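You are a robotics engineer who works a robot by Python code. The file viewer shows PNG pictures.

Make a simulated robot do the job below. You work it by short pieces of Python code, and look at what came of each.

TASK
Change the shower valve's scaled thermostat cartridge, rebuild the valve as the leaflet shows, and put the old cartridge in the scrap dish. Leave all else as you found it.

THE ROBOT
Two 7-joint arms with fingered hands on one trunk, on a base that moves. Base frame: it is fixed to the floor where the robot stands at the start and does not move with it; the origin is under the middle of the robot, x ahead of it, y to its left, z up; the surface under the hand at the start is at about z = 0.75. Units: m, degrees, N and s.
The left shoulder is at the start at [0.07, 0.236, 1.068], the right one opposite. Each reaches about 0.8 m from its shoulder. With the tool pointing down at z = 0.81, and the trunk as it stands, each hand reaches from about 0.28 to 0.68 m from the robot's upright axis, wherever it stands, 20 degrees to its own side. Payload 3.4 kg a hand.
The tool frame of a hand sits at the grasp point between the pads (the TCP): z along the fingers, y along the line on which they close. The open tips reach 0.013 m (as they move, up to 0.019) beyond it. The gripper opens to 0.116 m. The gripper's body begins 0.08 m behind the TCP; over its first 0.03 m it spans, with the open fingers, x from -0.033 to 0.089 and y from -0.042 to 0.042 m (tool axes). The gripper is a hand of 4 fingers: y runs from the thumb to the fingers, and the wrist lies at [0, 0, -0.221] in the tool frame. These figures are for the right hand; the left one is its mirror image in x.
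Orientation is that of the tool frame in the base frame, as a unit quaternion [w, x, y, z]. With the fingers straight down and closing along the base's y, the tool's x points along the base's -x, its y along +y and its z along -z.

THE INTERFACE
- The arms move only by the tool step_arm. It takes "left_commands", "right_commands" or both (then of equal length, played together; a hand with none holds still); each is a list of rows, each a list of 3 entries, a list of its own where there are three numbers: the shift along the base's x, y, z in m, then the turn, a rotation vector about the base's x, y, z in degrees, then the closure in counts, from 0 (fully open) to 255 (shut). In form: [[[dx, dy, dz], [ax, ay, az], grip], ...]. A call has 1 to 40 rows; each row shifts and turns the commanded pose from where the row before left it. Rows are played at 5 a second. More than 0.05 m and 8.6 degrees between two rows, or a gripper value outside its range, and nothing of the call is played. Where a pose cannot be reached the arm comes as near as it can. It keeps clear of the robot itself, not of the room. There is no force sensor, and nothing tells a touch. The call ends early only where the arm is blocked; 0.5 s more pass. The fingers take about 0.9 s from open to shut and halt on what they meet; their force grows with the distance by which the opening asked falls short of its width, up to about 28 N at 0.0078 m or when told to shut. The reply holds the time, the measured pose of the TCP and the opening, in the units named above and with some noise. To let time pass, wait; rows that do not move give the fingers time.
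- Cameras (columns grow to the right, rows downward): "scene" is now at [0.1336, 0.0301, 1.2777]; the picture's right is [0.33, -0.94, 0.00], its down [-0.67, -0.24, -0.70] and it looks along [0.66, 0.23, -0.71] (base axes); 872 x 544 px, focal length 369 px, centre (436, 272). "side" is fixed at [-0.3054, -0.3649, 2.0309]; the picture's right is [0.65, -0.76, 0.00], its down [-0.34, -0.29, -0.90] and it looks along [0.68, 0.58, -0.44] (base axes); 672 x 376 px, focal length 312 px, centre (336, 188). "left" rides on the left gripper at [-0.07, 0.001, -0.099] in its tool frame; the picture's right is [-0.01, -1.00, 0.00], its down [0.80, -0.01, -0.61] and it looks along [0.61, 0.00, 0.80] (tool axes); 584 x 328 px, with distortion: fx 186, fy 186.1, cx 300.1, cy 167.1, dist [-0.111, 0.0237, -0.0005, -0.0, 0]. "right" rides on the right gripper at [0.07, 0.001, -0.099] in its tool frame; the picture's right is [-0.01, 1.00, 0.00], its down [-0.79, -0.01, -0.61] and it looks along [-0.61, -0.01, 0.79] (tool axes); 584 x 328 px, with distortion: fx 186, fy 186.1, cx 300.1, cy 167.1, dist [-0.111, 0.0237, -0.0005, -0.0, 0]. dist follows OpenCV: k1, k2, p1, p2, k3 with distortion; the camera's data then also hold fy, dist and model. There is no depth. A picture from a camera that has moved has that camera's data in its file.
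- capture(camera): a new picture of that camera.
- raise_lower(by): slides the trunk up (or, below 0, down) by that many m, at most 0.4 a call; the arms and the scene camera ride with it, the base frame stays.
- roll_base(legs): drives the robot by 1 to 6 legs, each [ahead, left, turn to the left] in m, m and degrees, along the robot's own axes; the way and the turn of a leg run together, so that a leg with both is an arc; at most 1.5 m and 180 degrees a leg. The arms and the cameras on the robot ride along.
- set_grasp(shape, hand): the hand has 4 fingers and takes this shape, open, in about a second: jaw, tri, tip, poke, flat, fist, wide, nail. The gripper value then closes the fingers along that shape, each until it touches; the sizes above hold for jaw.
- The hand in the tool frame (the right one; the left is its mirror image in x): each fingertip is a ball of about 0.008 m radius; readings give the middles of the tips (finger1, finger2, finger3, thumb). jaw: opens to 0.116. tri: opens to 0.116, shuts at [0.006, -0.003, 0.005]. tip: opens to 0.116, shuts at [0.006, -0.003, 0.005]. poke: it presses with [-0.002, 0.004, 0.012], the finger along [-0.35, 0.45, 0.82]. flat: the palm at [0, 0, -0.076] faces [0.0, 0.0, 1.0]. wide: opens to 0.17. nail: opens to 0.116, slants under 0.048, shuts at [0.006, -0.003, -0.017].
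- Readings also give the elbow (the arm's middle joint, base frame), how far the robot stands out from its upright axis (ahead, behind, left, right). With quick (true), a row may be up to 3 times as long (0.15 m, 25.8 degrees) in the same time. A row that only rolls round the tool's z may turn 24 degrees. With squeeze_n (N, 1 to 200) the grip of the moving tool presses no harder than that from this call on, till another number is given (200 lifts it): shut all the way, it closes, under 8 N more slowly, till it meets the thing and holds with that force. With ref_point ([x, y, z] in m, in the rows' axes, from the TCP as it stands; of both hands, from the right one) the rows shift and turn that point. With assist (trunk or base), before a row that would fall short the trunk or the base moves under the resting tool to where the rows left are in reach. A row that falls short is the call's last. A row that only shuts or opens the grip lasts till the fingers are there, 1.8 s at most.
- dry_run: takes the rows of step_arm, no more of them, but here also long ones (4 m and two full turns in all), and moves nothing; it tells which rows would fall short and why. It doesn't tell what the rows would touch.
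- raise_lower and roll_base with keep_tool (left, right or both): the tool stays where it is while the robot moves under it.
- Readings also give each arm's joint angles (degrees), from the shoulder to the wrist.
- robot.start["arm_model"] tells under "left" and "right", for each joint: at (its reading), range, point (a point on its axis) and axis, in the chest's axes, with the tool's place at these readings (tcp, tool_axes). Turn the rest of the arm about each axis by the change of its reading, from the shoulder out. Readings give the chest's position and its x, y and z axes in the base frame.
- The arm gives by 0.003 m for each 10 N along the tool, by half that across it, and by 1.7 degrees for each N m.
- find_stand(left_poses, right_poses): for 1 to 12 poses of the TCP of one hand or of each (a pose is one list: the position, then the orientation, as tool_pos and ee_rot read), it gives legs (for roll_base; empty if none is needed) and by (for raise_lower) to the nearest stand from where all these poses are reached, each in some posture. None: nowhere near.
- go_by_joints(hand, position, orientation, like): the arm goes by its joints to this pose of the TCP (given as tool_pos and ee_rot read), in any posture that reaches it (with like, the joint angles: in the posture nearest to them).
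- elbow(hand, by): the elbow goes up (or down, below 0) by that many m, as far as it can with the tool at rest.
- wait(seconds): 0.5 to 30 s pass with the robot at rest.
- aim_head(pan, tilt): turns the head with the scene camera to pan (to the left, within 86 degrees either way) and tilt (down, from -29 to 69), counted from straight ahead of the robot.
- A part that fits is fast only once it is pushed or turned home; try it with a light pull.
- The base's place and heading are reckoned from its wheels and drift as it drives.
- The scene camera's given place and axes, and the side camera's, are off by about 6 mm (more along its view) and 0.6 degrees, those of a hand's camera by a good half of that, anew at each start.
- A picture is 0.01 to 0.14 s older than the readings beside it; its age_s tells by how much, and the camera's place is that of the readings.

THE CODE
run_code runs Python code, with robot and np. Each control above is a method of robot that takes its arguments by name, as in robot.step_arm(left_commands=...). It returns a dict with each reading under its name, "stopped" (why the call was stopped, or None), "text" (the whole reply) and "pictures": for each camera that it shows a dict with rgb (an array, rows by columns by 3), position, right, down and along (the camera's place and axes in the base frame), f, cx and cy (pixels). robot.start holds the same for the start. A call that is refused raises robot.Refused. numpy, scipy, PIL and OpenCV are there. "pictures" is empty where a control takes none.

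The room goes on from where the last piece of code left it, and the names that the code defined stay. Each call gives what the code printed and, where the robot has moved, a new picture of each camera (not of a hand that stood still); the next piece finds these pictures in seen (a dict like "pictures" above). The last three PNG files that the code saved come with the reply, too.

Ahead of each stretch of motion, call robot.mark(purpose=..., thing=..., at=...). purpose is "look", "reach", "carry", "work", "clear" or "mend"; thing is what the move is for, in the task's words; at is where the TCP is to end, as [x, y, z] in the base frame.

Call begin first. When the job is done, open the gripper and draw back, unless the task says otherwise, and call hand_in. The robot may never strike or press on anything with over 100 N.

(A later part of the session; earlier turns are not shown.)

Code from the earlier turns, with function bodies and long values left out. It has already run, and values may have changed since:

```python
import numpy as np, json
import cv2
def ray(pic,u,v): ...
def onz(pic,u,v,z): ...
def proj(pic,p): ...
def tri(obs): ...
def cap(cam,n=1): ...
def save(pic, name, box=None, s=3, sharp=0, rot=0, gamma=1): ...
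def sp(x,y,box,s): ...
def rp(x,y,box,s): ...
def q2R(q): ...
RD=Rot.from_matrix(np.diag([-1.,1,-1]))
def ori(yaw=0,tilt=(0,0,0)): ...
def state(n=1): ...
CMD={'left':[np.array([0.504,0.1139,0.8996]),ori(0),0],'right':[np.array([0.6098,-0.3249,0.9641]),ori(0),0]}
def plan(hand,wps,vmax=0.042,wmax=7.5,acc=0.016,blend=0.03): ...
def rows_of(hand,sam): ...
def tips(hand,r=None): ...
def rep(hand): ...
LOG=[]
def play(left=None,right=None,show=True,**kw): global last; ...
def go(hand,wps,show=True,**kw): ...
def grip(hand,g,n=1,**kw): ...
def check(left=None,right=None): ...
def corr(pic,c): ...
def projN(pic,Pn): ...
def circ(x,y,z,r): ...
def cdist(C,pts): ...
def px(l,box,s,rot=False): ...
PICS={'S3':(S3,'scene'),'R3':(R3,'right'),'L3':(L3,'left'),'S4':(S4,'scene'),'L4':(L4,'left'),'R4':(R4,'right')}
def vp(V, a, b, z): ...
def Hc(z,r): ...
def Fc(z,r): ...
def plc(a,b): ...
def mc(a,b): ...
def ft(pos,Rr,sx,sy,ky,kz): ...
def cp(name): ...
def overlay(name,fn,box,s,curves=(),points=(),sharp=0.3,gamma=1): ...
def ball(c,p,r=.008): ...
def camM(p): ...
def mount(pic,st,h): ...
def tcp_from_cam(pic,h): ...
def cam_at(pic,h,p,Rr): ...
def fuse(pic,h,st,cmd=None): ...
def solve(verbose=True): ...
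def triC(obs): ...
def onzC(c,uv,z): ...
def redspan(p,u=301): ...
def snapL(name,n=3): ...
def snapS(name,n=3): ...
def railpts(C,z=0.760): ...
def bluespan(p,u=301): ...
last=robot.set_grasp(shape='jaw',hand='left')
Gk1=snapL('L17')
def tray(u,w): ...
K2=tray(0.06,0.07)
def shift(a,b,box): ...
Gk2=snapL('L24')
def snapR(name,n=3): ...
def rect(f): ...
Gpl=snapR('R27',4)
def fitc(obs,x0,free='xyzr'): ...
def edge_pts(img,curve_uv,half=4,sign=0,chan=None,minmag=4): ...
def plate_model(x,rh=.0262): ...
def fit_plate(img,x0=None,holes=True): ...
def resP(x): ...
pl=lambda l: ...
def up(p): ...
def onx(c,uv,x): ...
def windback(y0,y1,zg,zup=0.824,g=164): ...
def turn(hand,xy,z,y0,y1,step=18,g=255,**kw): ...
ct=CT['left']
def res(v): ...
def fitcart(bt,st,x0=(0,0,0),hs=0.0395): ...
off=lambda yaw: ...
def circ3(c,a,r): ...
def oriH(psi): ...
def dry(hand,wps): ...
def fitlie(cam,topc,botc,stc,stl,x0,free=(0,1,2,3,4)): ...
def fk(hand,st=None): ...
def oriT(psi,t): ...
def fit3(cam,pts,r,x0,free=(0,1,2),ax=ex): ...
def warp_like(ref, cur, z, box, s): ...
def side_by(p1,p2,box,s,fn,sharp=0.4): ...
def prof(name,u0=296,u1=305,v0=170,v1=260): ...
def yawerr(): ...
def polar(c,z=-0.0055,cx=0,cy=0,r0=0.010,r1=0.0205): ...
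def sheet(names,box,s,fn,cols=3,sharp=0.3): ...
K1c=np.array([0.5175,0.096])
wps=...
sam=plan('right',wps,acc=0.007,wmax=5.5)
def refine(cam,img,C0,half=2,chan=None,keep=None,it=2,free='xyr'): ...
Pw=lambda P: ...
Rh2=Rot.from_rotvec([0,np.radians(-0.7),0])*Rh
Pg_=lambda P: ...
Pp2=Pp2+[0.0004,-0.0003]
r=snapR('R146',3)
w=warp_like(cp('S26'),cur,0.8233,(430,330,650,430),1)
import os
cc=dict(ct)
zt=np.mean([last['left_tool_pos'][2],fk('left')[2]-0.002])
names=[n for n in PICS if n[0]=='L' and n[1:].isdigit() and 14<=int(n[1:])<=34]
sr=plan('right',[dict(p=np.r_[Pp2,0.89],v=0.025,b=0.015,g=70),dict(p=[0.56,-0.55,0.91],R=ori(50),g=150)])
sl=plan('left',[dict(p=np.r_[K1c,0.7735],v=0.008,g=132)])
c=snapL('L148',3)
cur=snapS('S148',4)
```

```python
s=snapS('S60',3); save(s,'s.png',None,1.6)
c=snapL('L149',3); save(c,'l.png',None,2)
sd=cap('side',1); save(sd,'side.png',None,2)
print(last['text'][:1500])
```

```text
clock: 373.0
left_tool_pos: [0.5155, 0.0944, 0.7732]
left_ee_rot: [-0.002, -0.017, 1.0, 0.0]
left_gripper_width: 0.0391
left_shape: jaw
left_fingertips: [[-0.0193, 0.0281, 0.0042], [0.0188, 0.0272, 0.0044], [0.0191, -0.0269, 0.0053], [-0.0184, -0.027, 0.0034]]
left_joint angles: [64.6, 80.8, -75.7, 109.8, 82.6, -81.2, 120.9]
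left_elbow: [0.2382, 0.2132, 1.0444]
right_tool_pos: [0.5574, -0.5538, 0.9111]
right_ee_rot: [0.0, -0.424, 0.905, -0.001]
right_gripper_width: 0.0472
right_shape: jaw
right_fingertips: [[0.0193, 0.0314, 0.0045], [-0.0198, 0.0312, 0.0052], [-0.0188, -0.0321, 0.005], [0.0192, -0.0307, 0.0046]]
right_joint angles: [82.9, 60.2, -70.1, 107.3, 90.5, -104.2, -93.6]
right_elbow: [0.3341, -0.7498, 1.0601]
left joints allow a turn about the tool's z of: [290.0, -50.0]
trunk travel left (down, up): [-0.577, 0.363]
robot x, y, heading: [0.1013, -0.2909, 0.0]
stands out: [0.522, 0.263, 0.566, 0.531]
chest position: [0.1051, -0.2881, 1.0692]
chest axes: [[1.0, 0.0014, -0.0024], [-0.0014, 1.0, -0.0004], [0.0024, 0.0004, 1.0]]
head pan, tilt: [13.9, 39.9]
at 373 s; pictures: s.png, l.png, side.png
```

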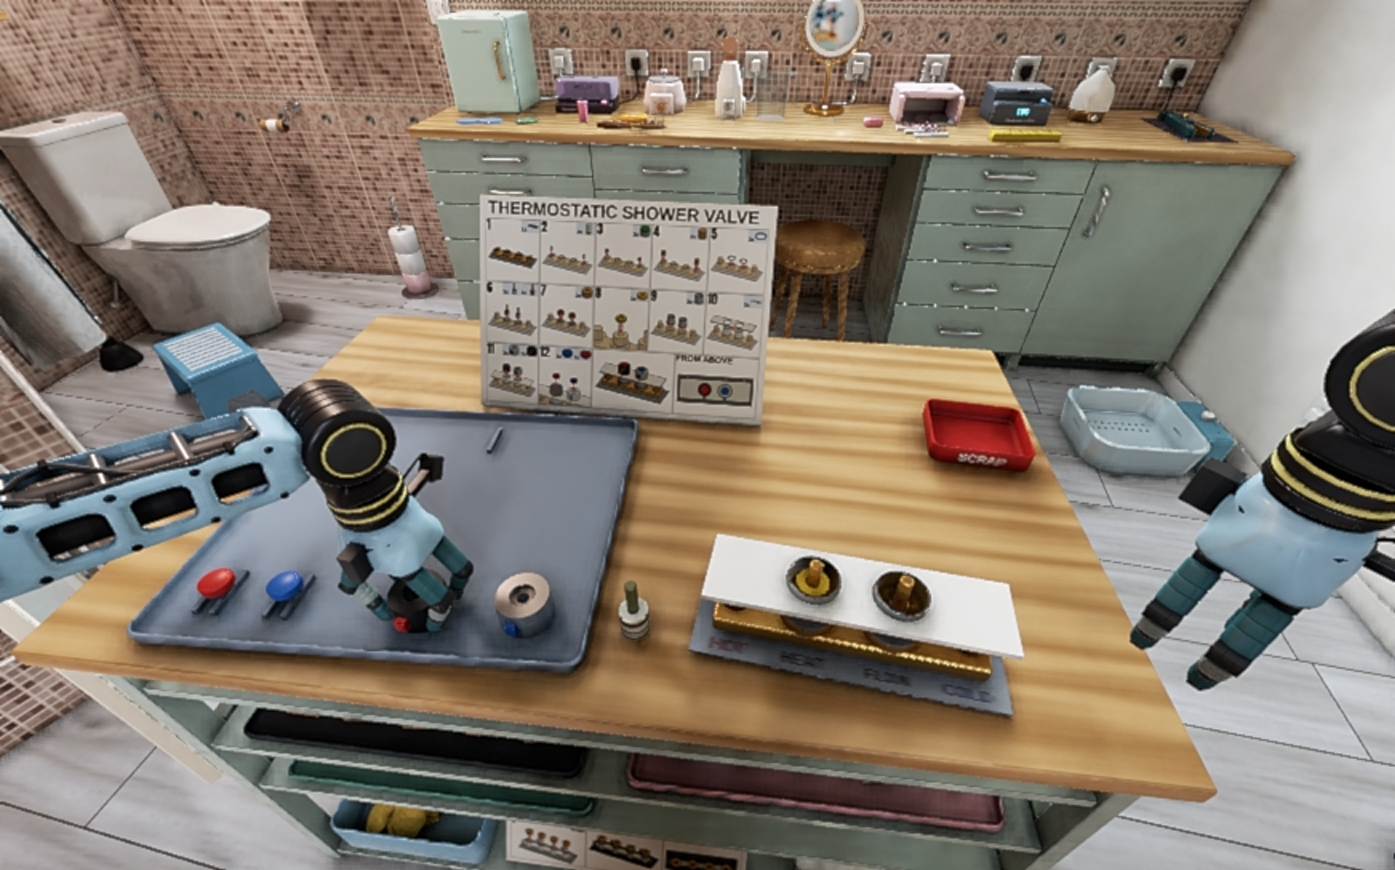

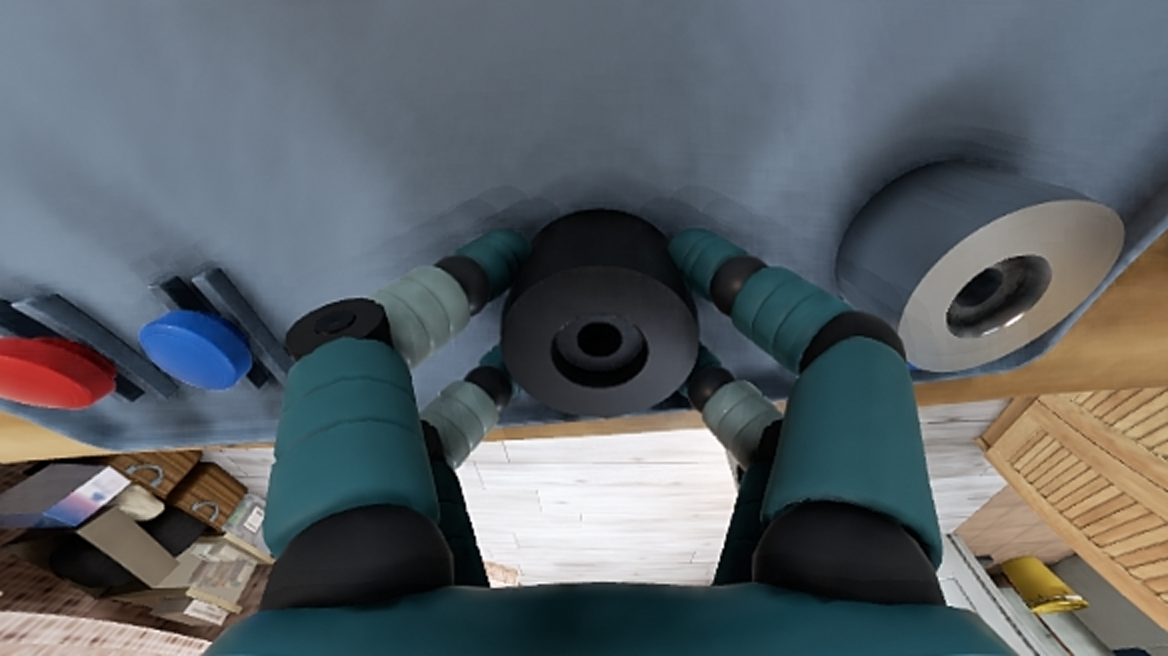

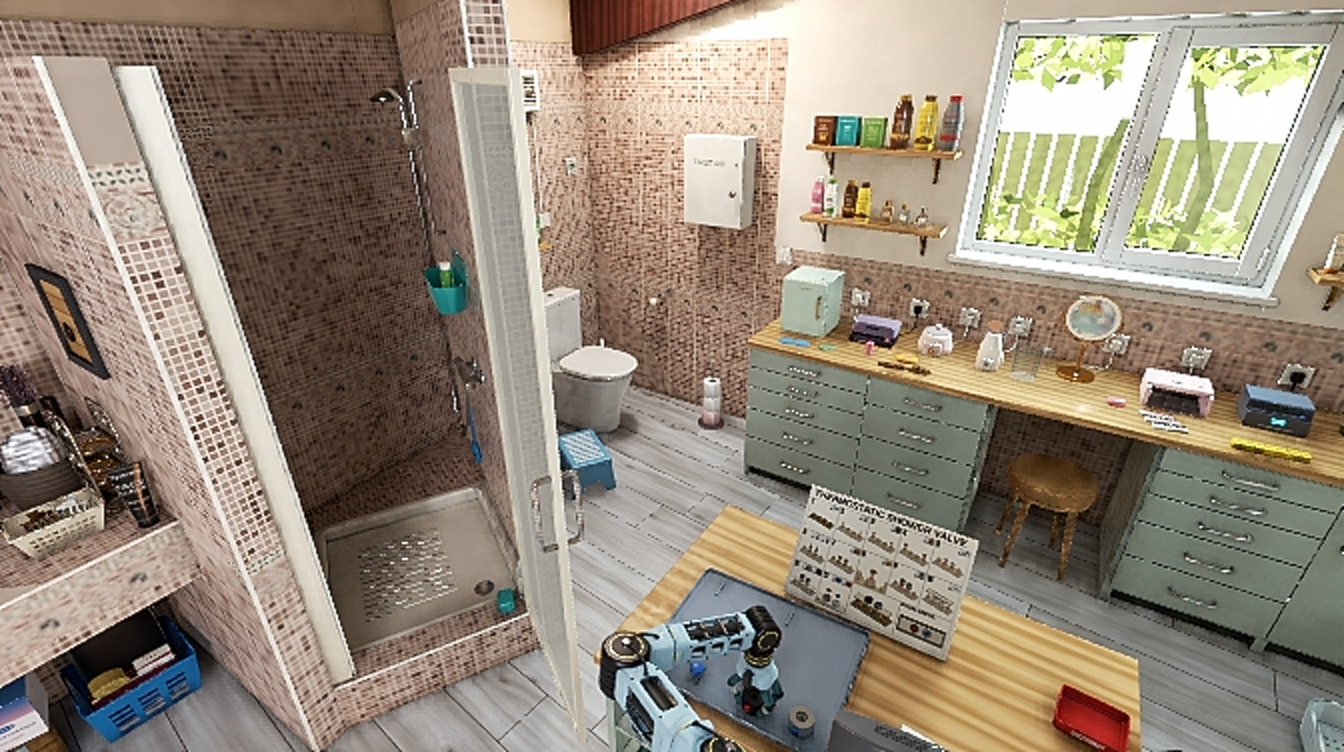

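```python
R2=ori(2,0)
wps=[dict(p=[0.5175,0.096,0.84],R=R2,v=0.025),dict(p=[0.555,-0.06,0.895]),dict(p=[0.600,-0.288,0.895],b=0.02),dict(p=[0.600,-0.288,0.871],v=0.012)]
sam=plan('left',wps,vmax=0.036,acc=0.010)
print(len(sam));check(left=sam)
dry('left',[([0.5175,0.096,0.86],R2,255),([0.6028,-0.368,0.89],R2,255),([0.6028,-0.368,0.838],R2,255)]);
```

```text
Traceback (most recent call last):
  File "code163", line 1, in <module>
    R2=ori(2,0)
  File "code8", line 5, in ori
    def ori(yaw=0,tilt=(0,0,0)): return Rot.from_rotvec(np.radians(tilt))*Rot.from_euler('z',yaw,degrees=True)*RD
                                        ~~~~~~~~~~~~~~~^^^^^^^^^^^^^^^^^^
ValueError: Expected `rot_vec` to have shape (3,) or (N, 3), got ()
at 373 s; pictures: none, as the robot has not moved
```

```python
R2=ori(2)
wps=[dict(p=[0.5175,0.096,0.84],R=R2,v=0.025),dict(p=[0.555,-0.06,0.895]),dict(p=[0.600,-0.288,0.895],b=0.02),dict(p=[0.600,-0.288,0.871],v=0.012)]
sam=plan('left',wps,vmax=0.036,acc=0.010)
print(len(sam));check(left=sam)
dry('left',[([0.5175,0.096,0.86],R2,255),([0.6028,-0.368,0.89],R2,255),([0.6028,-0.368,0.838],R2,255)]);
```

```text
19
every row is in reach
left fingertips at the last pose, as now bent (base frame): [[0.616, -0.261, 0.867], [0.578, -0.263, 0.867], [0.58, -0.317, 0.866], [0.618, -0.316, 0.867]]
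every row is in reach
left fingertips at the last pose, as now bent (base frame): [[0.619, -0.342, 0.835], [0.581, -0.344, 0.834], [0.583, -0.398, 0.834], [0.621, -0.397, 0.834]]
at 373 s; pictures: scene, side
```

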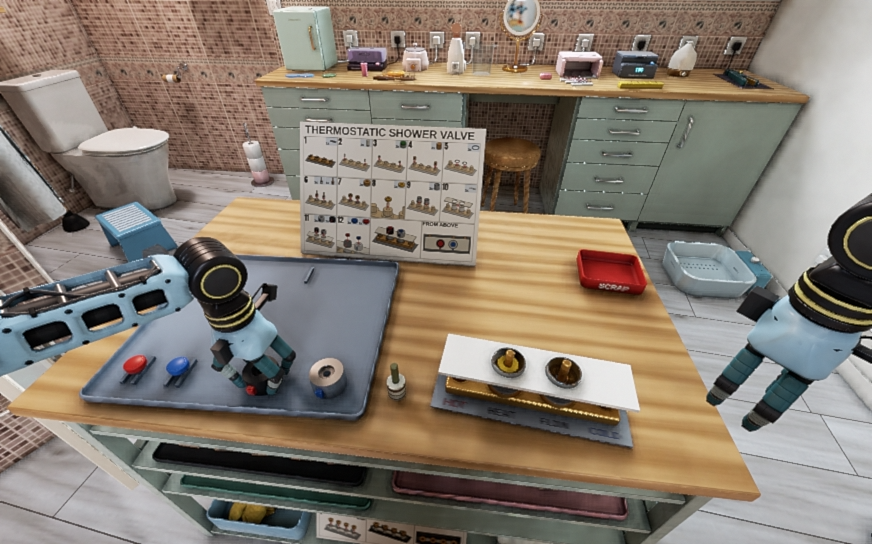

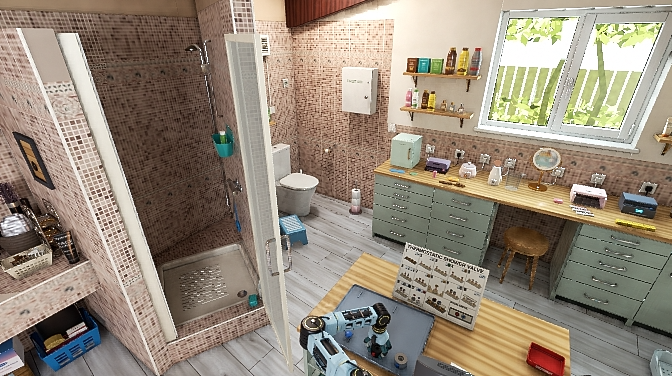

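```python
robot.mark(purpose='carry',thing='black HEAT knob',at=[0.600,-0.288,0.846])
play(left=sam)
c=snapL('L150',3);s=snapS('S61',3)
side_by(cp('Gk1') if 'Gk1' in PICS else Gk1,c,(220,50,380,230),4,'l.png')
save(s,'s.png',(450,300,600,420),7,sharp=0.4)
print(fk('left')-np.array([-0.0024,-0.0013,0.002]))
```

```text
left t 378.2 pos [ 0.5979 -0.2905  0.8713] err mm [-2.1 -2.5  0.3] rot err [ 0.11  0.12 -0.05] w 0.0388 g 255 stopped None
   tips [[-0.0185, 0.0265, 0.0045], [0.0188, 0.0272, 0.0044], [0.0194, -0.0262, 0.0042], [-0.0187, -0.026, 0.0033]] j [83.1, 10.6, -77.1, 77.3, 80.7, -99.7, 157.0] chest z 1.075
[ 0.5991 -0.2888  0.8717]
at 378 s; pictures: scene, left, side, l.png, s.png
```

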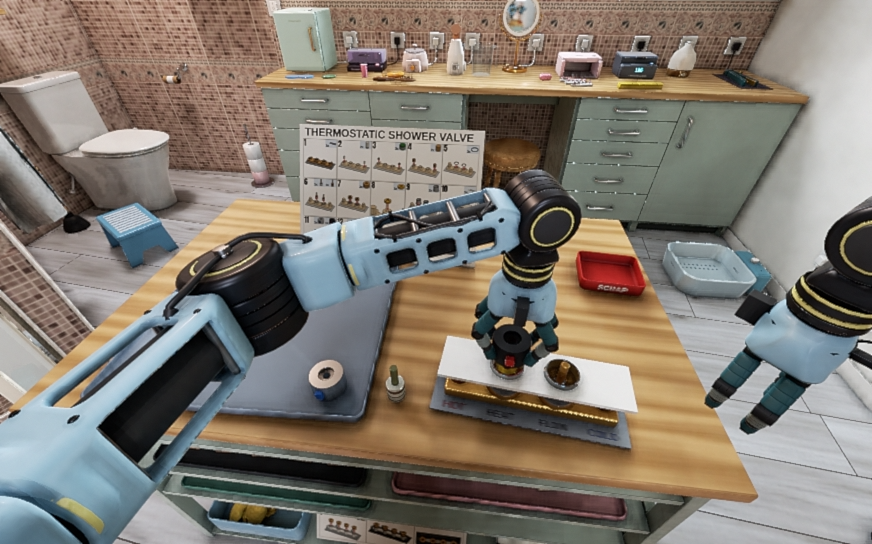

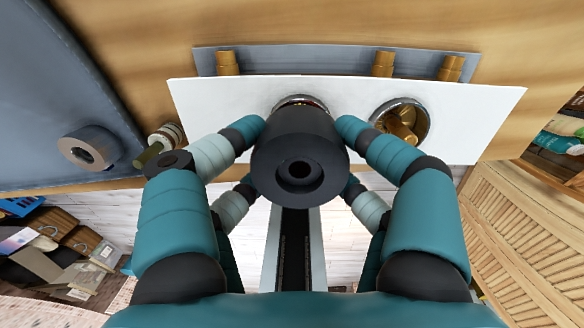

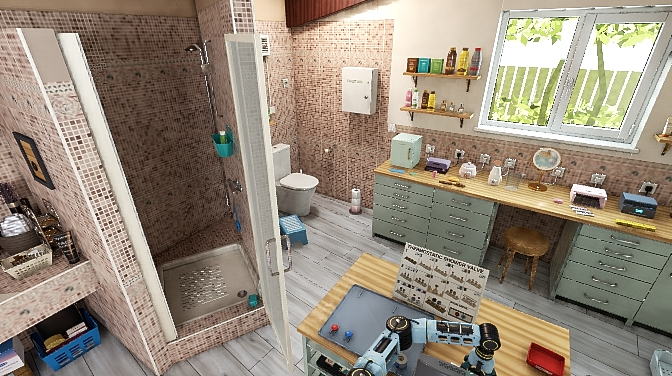

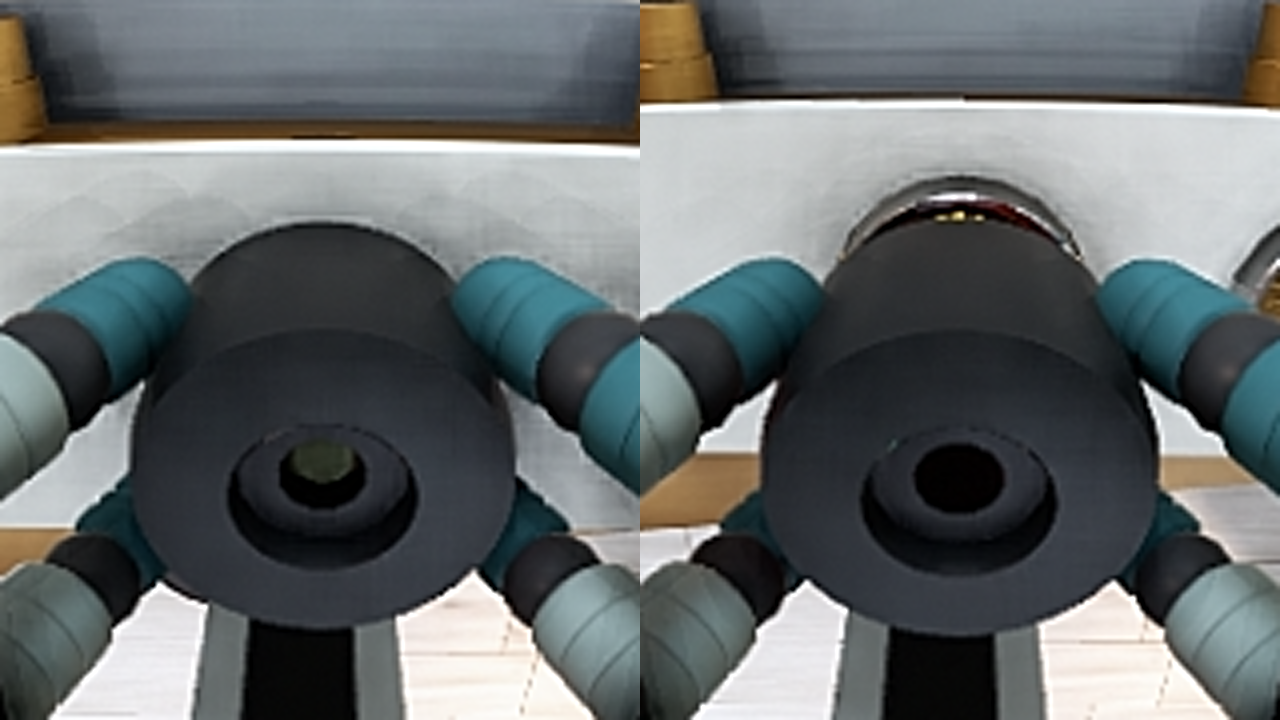

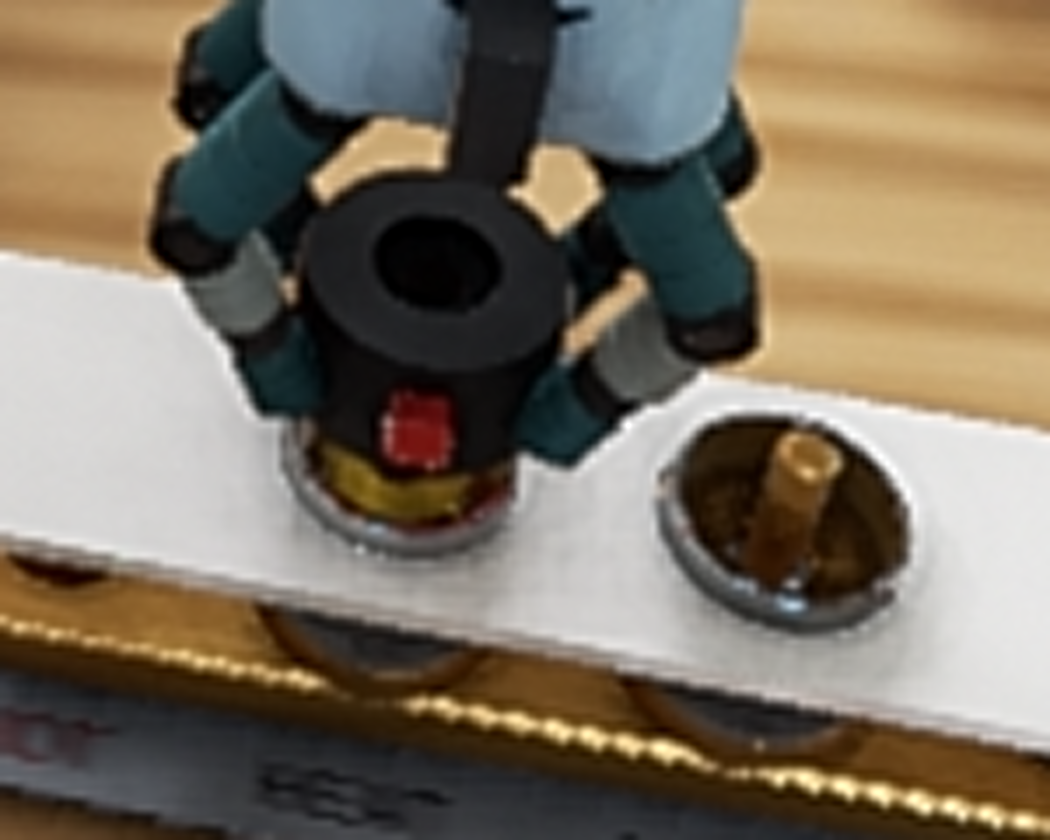

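```python
HE=np.array([0.5989,-0.2901]);FL=np.array([0.6016,-0.3700])
c=cp('L150');print(tcp_from_cam(c,'left')[0], tcp_from_cam(cp('Gk1'),'left')[0] if 'Gk1' in PICS else None)
overlay('L150','l.png',(250,60,450,170),6,curves=[circ(*HE,0.829,0.0235),circ(*FL,0.829,0.0235),circ(*FL,0.8488,0.005)])
for n in ['L16','L17','L23','L24']:
    print(n,tcp_from_cam(cp(n),'left')[0])
```

```text
[ 0.5942 -0.2896  0.866 ] None
L16 [ 0.5941 -0.2905  0.874 ]
L17 [ 0.5948 -0.2898  0.8411]
L23 [ 0.5963 -0.3683  0.8742]
L24 [ 0.5971 -0.3699  0.8424]
at 378 s; pictures: l.png
```

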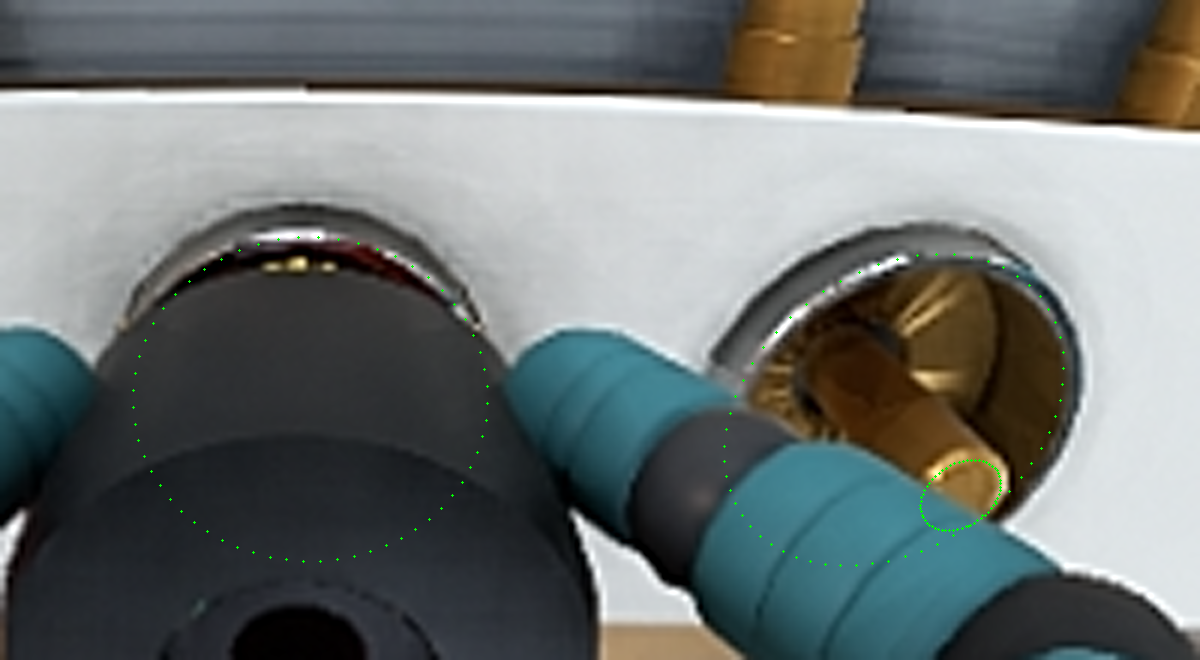

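```python
robot.mark(purpose='work',thing='black HEAT knob',at=[0.6003,-0.288,0.846])
go('left',[dict(p=[0.6003,-0.2882,0.853],v=0.004)],acc=0.004)
c=snapL('L151',3)
side_by(Gk1,c,(220,50,380,230),4,'l.png')
print(fk('left')-np.array([-0.0024,-0.0013,0.002]))
```

```text
left t 379.6 pos [ 0.5991 -0.2905  0.8537] err mm [-1.2 -2.3  0.7] rot err [ 0.11  0.12 -0.05] w 0.0363 g 255 stopped None
   tips [[-0.019, 0.0247, 0.0034], [0.0193, 0.0252, 0.0039], [0.0195, -0.0236, 0.0045], [-0.0196, -0.0246, 0.0041]] j [81.3, 10.6, -78.1, 77.4, 79.3, -98.1, 156.9] chest z 1.075
[ 0.5984 -0.2899  0.853 ]
at 380 s; pictures: scene, left, side, l.png
```

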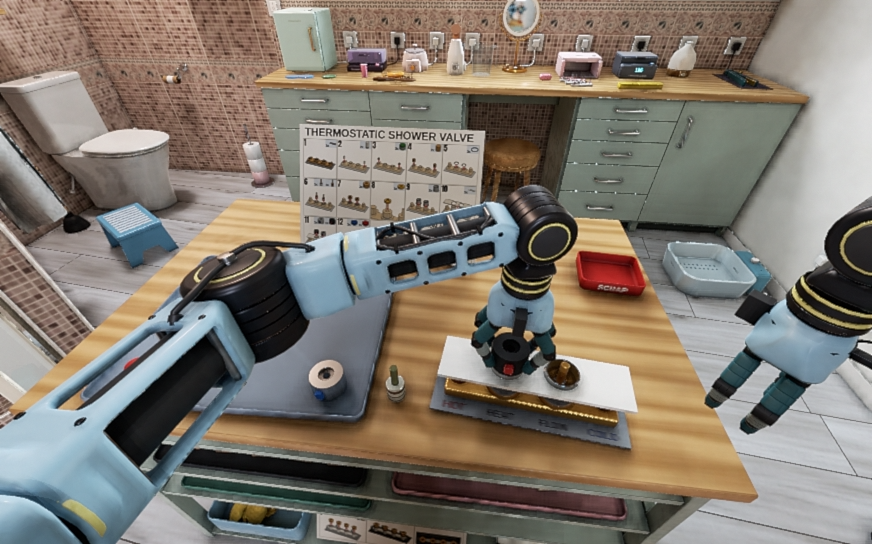

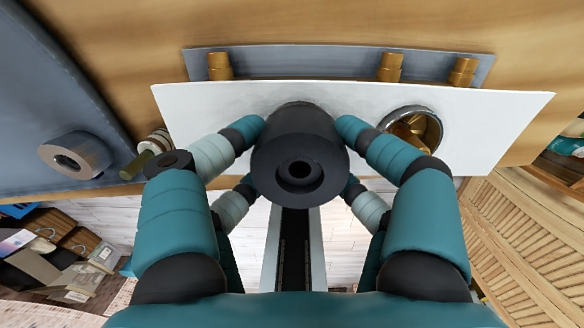

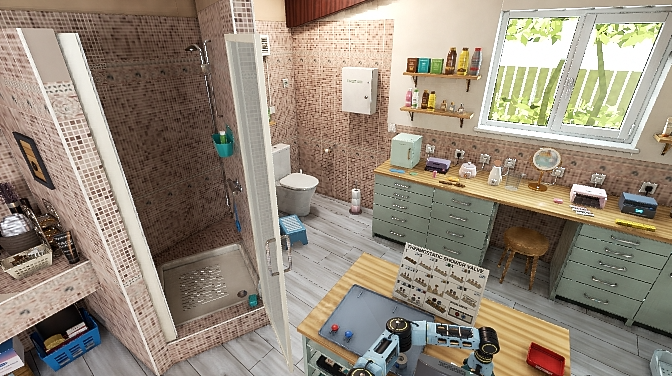

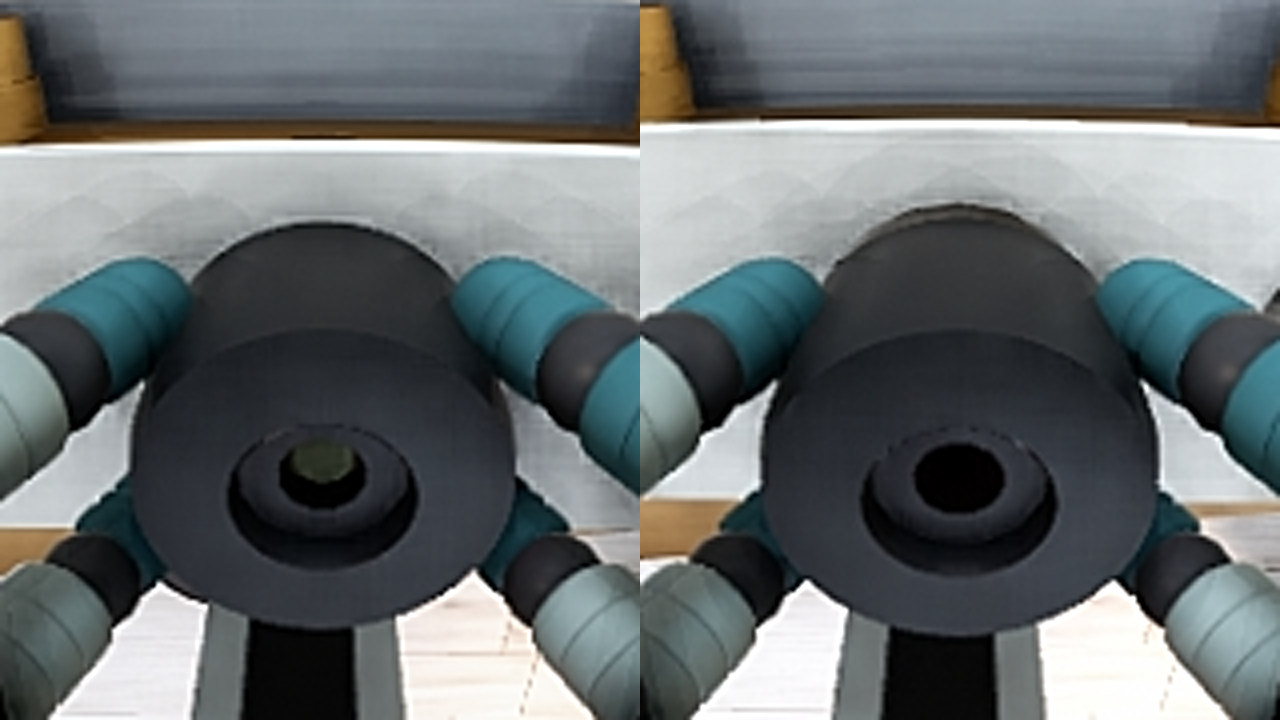

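```python
go('left',[dict(p=[0.6003,-0.2882,0.8405],v=0.003)],acc=0.004)
c=snapL('L152',3)
side_by(Gk1,c,(220,50,380,230),4,'l.png')
print(fk('left')-np.array([-0.0024,-0.0013,0.002]))
```

```text
left t 380.8 pos [ 0.5977 -0.29    0.8428] err mm [-2.6 -1.8  2.3] rot err [-0.    0.11 -0.05] w 0.0343 g 255 stopped None
   tips [[-0.0189, 0.023, 0.0043], [0.0196, 0.0225, 0.0037], [0.0182, -0.0225, 0.0044], [-0.0189, -0.0239, 0.0023]] j [80.2, 10.8, -78.6, 77.5, 78.4, -97.1, 156.8] chest z 1.0751
[ 0.5984 -0.2894  0.8425]
at 381 s; pictures: scene, left, side, l.png
```

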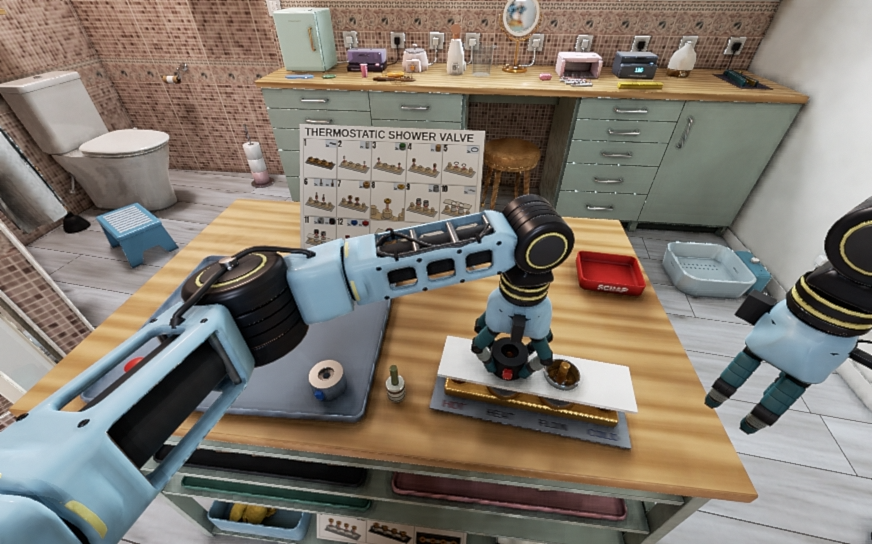

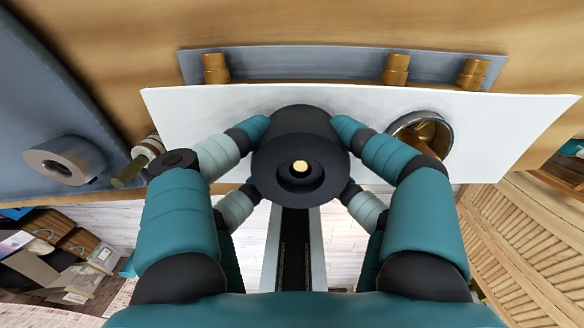

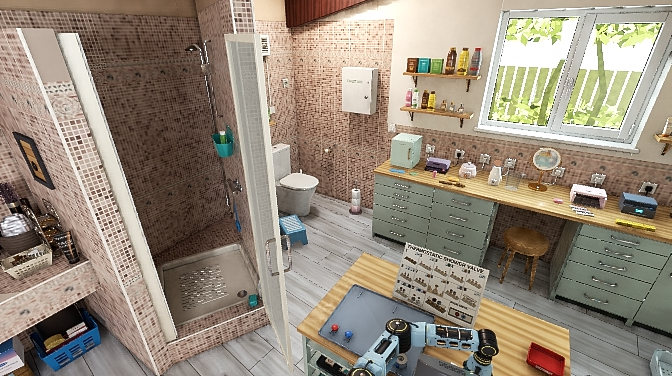

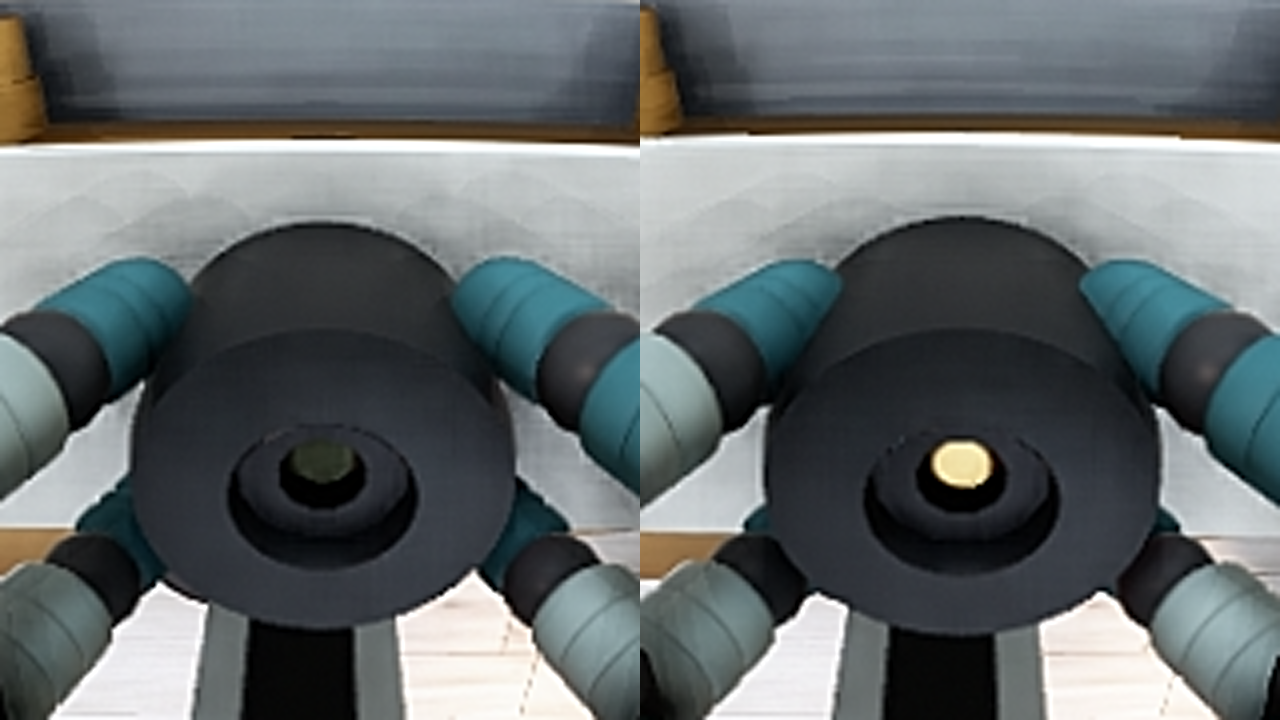

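```python
go('left',[dict(p=[0.6003,-0.2882,0.8375],v=0.002)],acc=0.004)
c=snapL('L153',3)
sheet([Gk1,'L152','L153'],(240,70,360,215),4,'l.png',3)
print(fk('left')-np.array([-0.0024,-0.0013,0.002]))
s=snapS('S62',3)
save(s,'s.png',(450,300,600,420),7,sharp=0.4)
```

```text
left t 381.2 pos [ 0.5977 -0.2901  0.8428] err mm [-2.6 -1.9  5.3] rot err [-0.    0.11 -0.05] w 0.0343 g 255 stopped None
   tips [[-0.0189, 0.023, 0.0043], [0.0196, 0.0225, 0.0037], [0.0182, -0.0225, 0.0044], [-0.0189, -0.0239, 0.0023]] j [80.2, 10.8, -78.5, 77.4, 78.4, -97.1, 156.7] chest z 1.0732
[ 0.5974 -0.2904  0.8411]
at 381 s; pictures: scene, side, l.png, s.png
```

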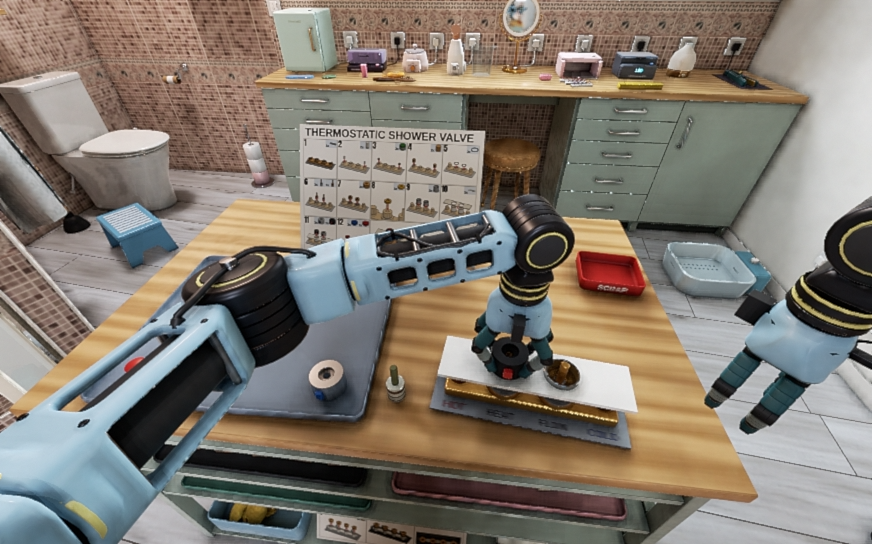

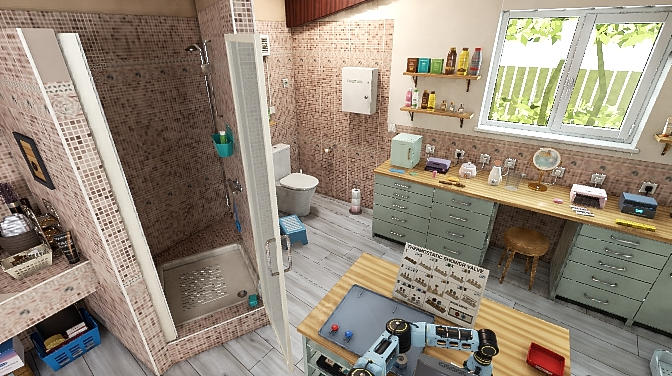

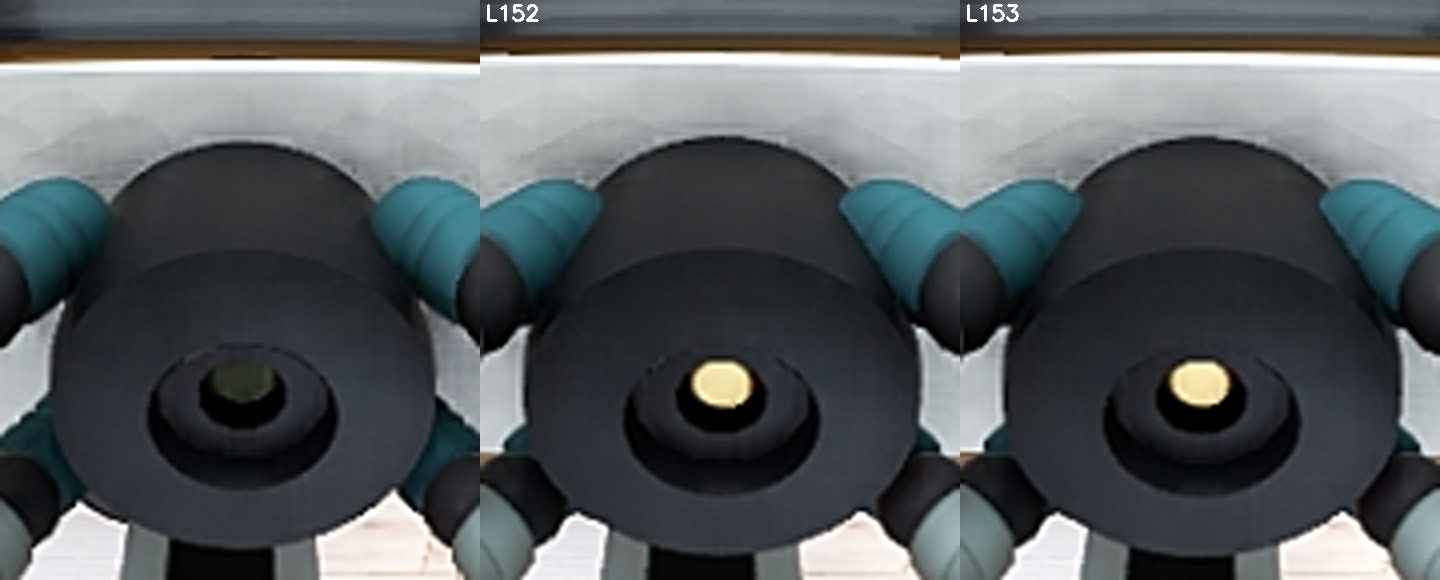

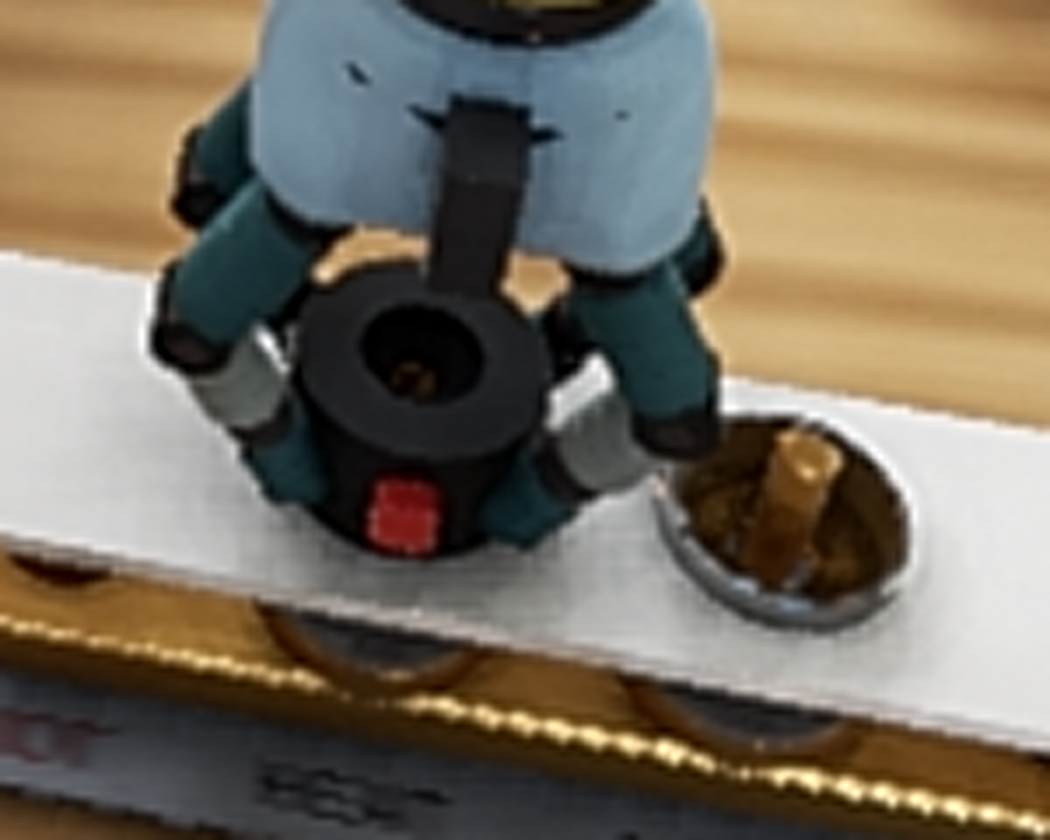

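```python
go('left',[dict(p=[0.6003,-0.2882,0.8445],v=0.003)],acc=0.004)
c=snapL('L154',3)
sheet([Gk1,'L153','L154'],(240,70,360,215),4,'l.png',3)
print(fk('left')-np.array([-0.0024,-0.0013,0.002]))
a=cp('L153');b=cp('L154')
print('stem',shift(a,b,(292,158,310,176)),'knob rim',shift(a,b,(275,95,325,140)),'plate',shift(a,b,(180,50,260,100)))
```

```text
left t 382.3 pos [ 0.599  -0.2908  0.8443] err mm [-1.3 -2.6 -0.2] rot err [-0.01  0.34 -0.17] w 0.0337 g 255 stopped None
   tips [[-0.0189, 0.023, 0.0043], [0.0196, 0.0225, 0.0037], [0.0195, -0.0235, 0.0042], [-0.0189, -0.0239, 0.0023]] j [80.3, 10.7, -78.4, 77.2, 78.5, -97.4, 156.6] chest z 1.073
[ 0.5977 -0.29    0.8419]
stem (array([-0.0028, -0.4096], dtype=float32), 0.996) knob rim (array([ 0.1186, -0.0349], dtype=float32), 0.999) plate (array([ 0.4482, -0.1469], dtype=float32), 0.991)
at 382 s; pictures: scene, side, l.png
```

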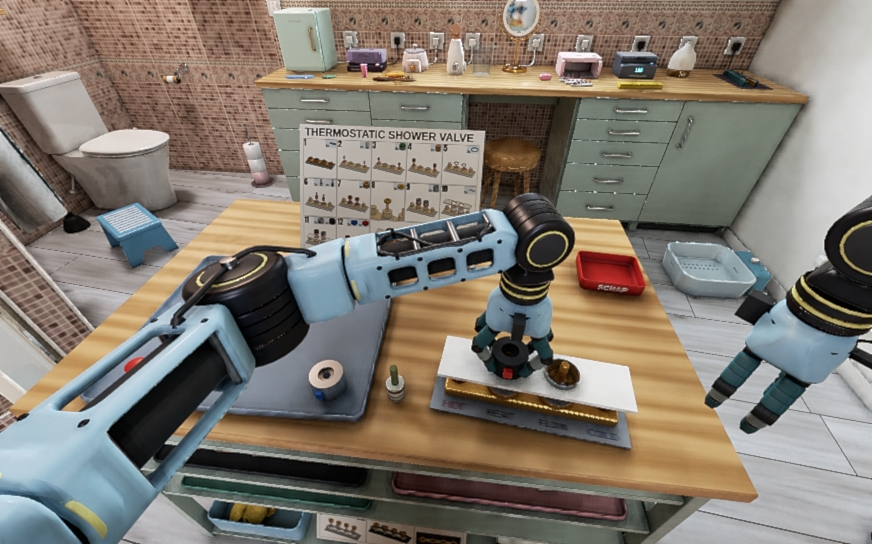

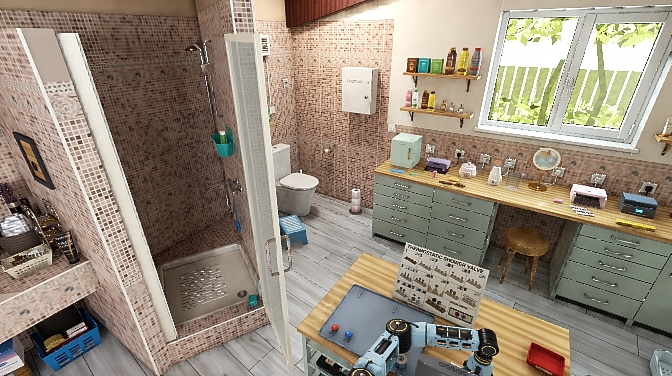

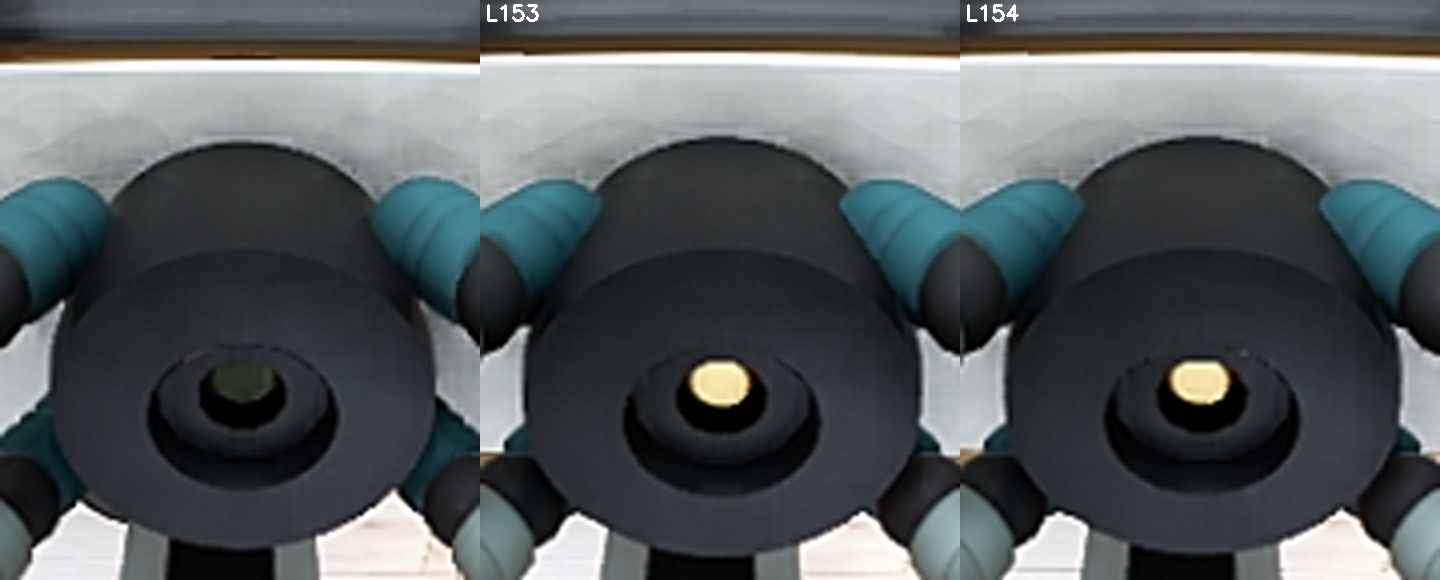

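```python
robot.mark(purpose='clear',thing='black HEAT knob',at=[0.6003,-0.2882,0.89])
grip('left',122,show=False)
robot.mark(purpose='reach',thing='chrome FLOW knob',at=[0.5385,-0.012,0.774])
go('left',[dict(p=[0.6003,-0.2882,0.897],v=0.025,b=0.018),dict(p=[0.5385,-0.012,0.875],b=0.035),dict(p=[0.5385,-0.012,0.808],v=0.025)],vmax=0.045,acc=0.016)
c=snapL('L155',3);s=snapS('S63',3)
print(K2,K1c)
overlay('L155','l.png',(220,40,380,200),6,curves=[circ(K2[0],K2[1],0.7877,0.0265),circ(K2[0],K2[1],0.7877,0.013),circ(K2[0],K2[1],0.7557,0.0265)])
save(s,'s.png',(270,300,600,430),4,sharp=0.4)
```

```text
left t 387.4 pos [ 0.5366 -0.0126  0.8106] err mm [-1.9 -0.6  2.6] rot err [-0.    0.23 -0.17] w 0.06 g 122 stopped None
   tips [[-0.0191, 0.0381, 0.0047], [0.0191, 0.0387, 0.004], [0.0198, -0.0393, 0.0042], [-0.0172, -0.0381, 0.0055]] j [67.8, 65.2, -71.0, 112.9, 81.1, -92.3, 137.8] chest z 1.0688
[ 0.5362 -0.0138] [0.5175 0.096 ]
at 387 s; pictures: scene, left, side, l.png, s.png
```

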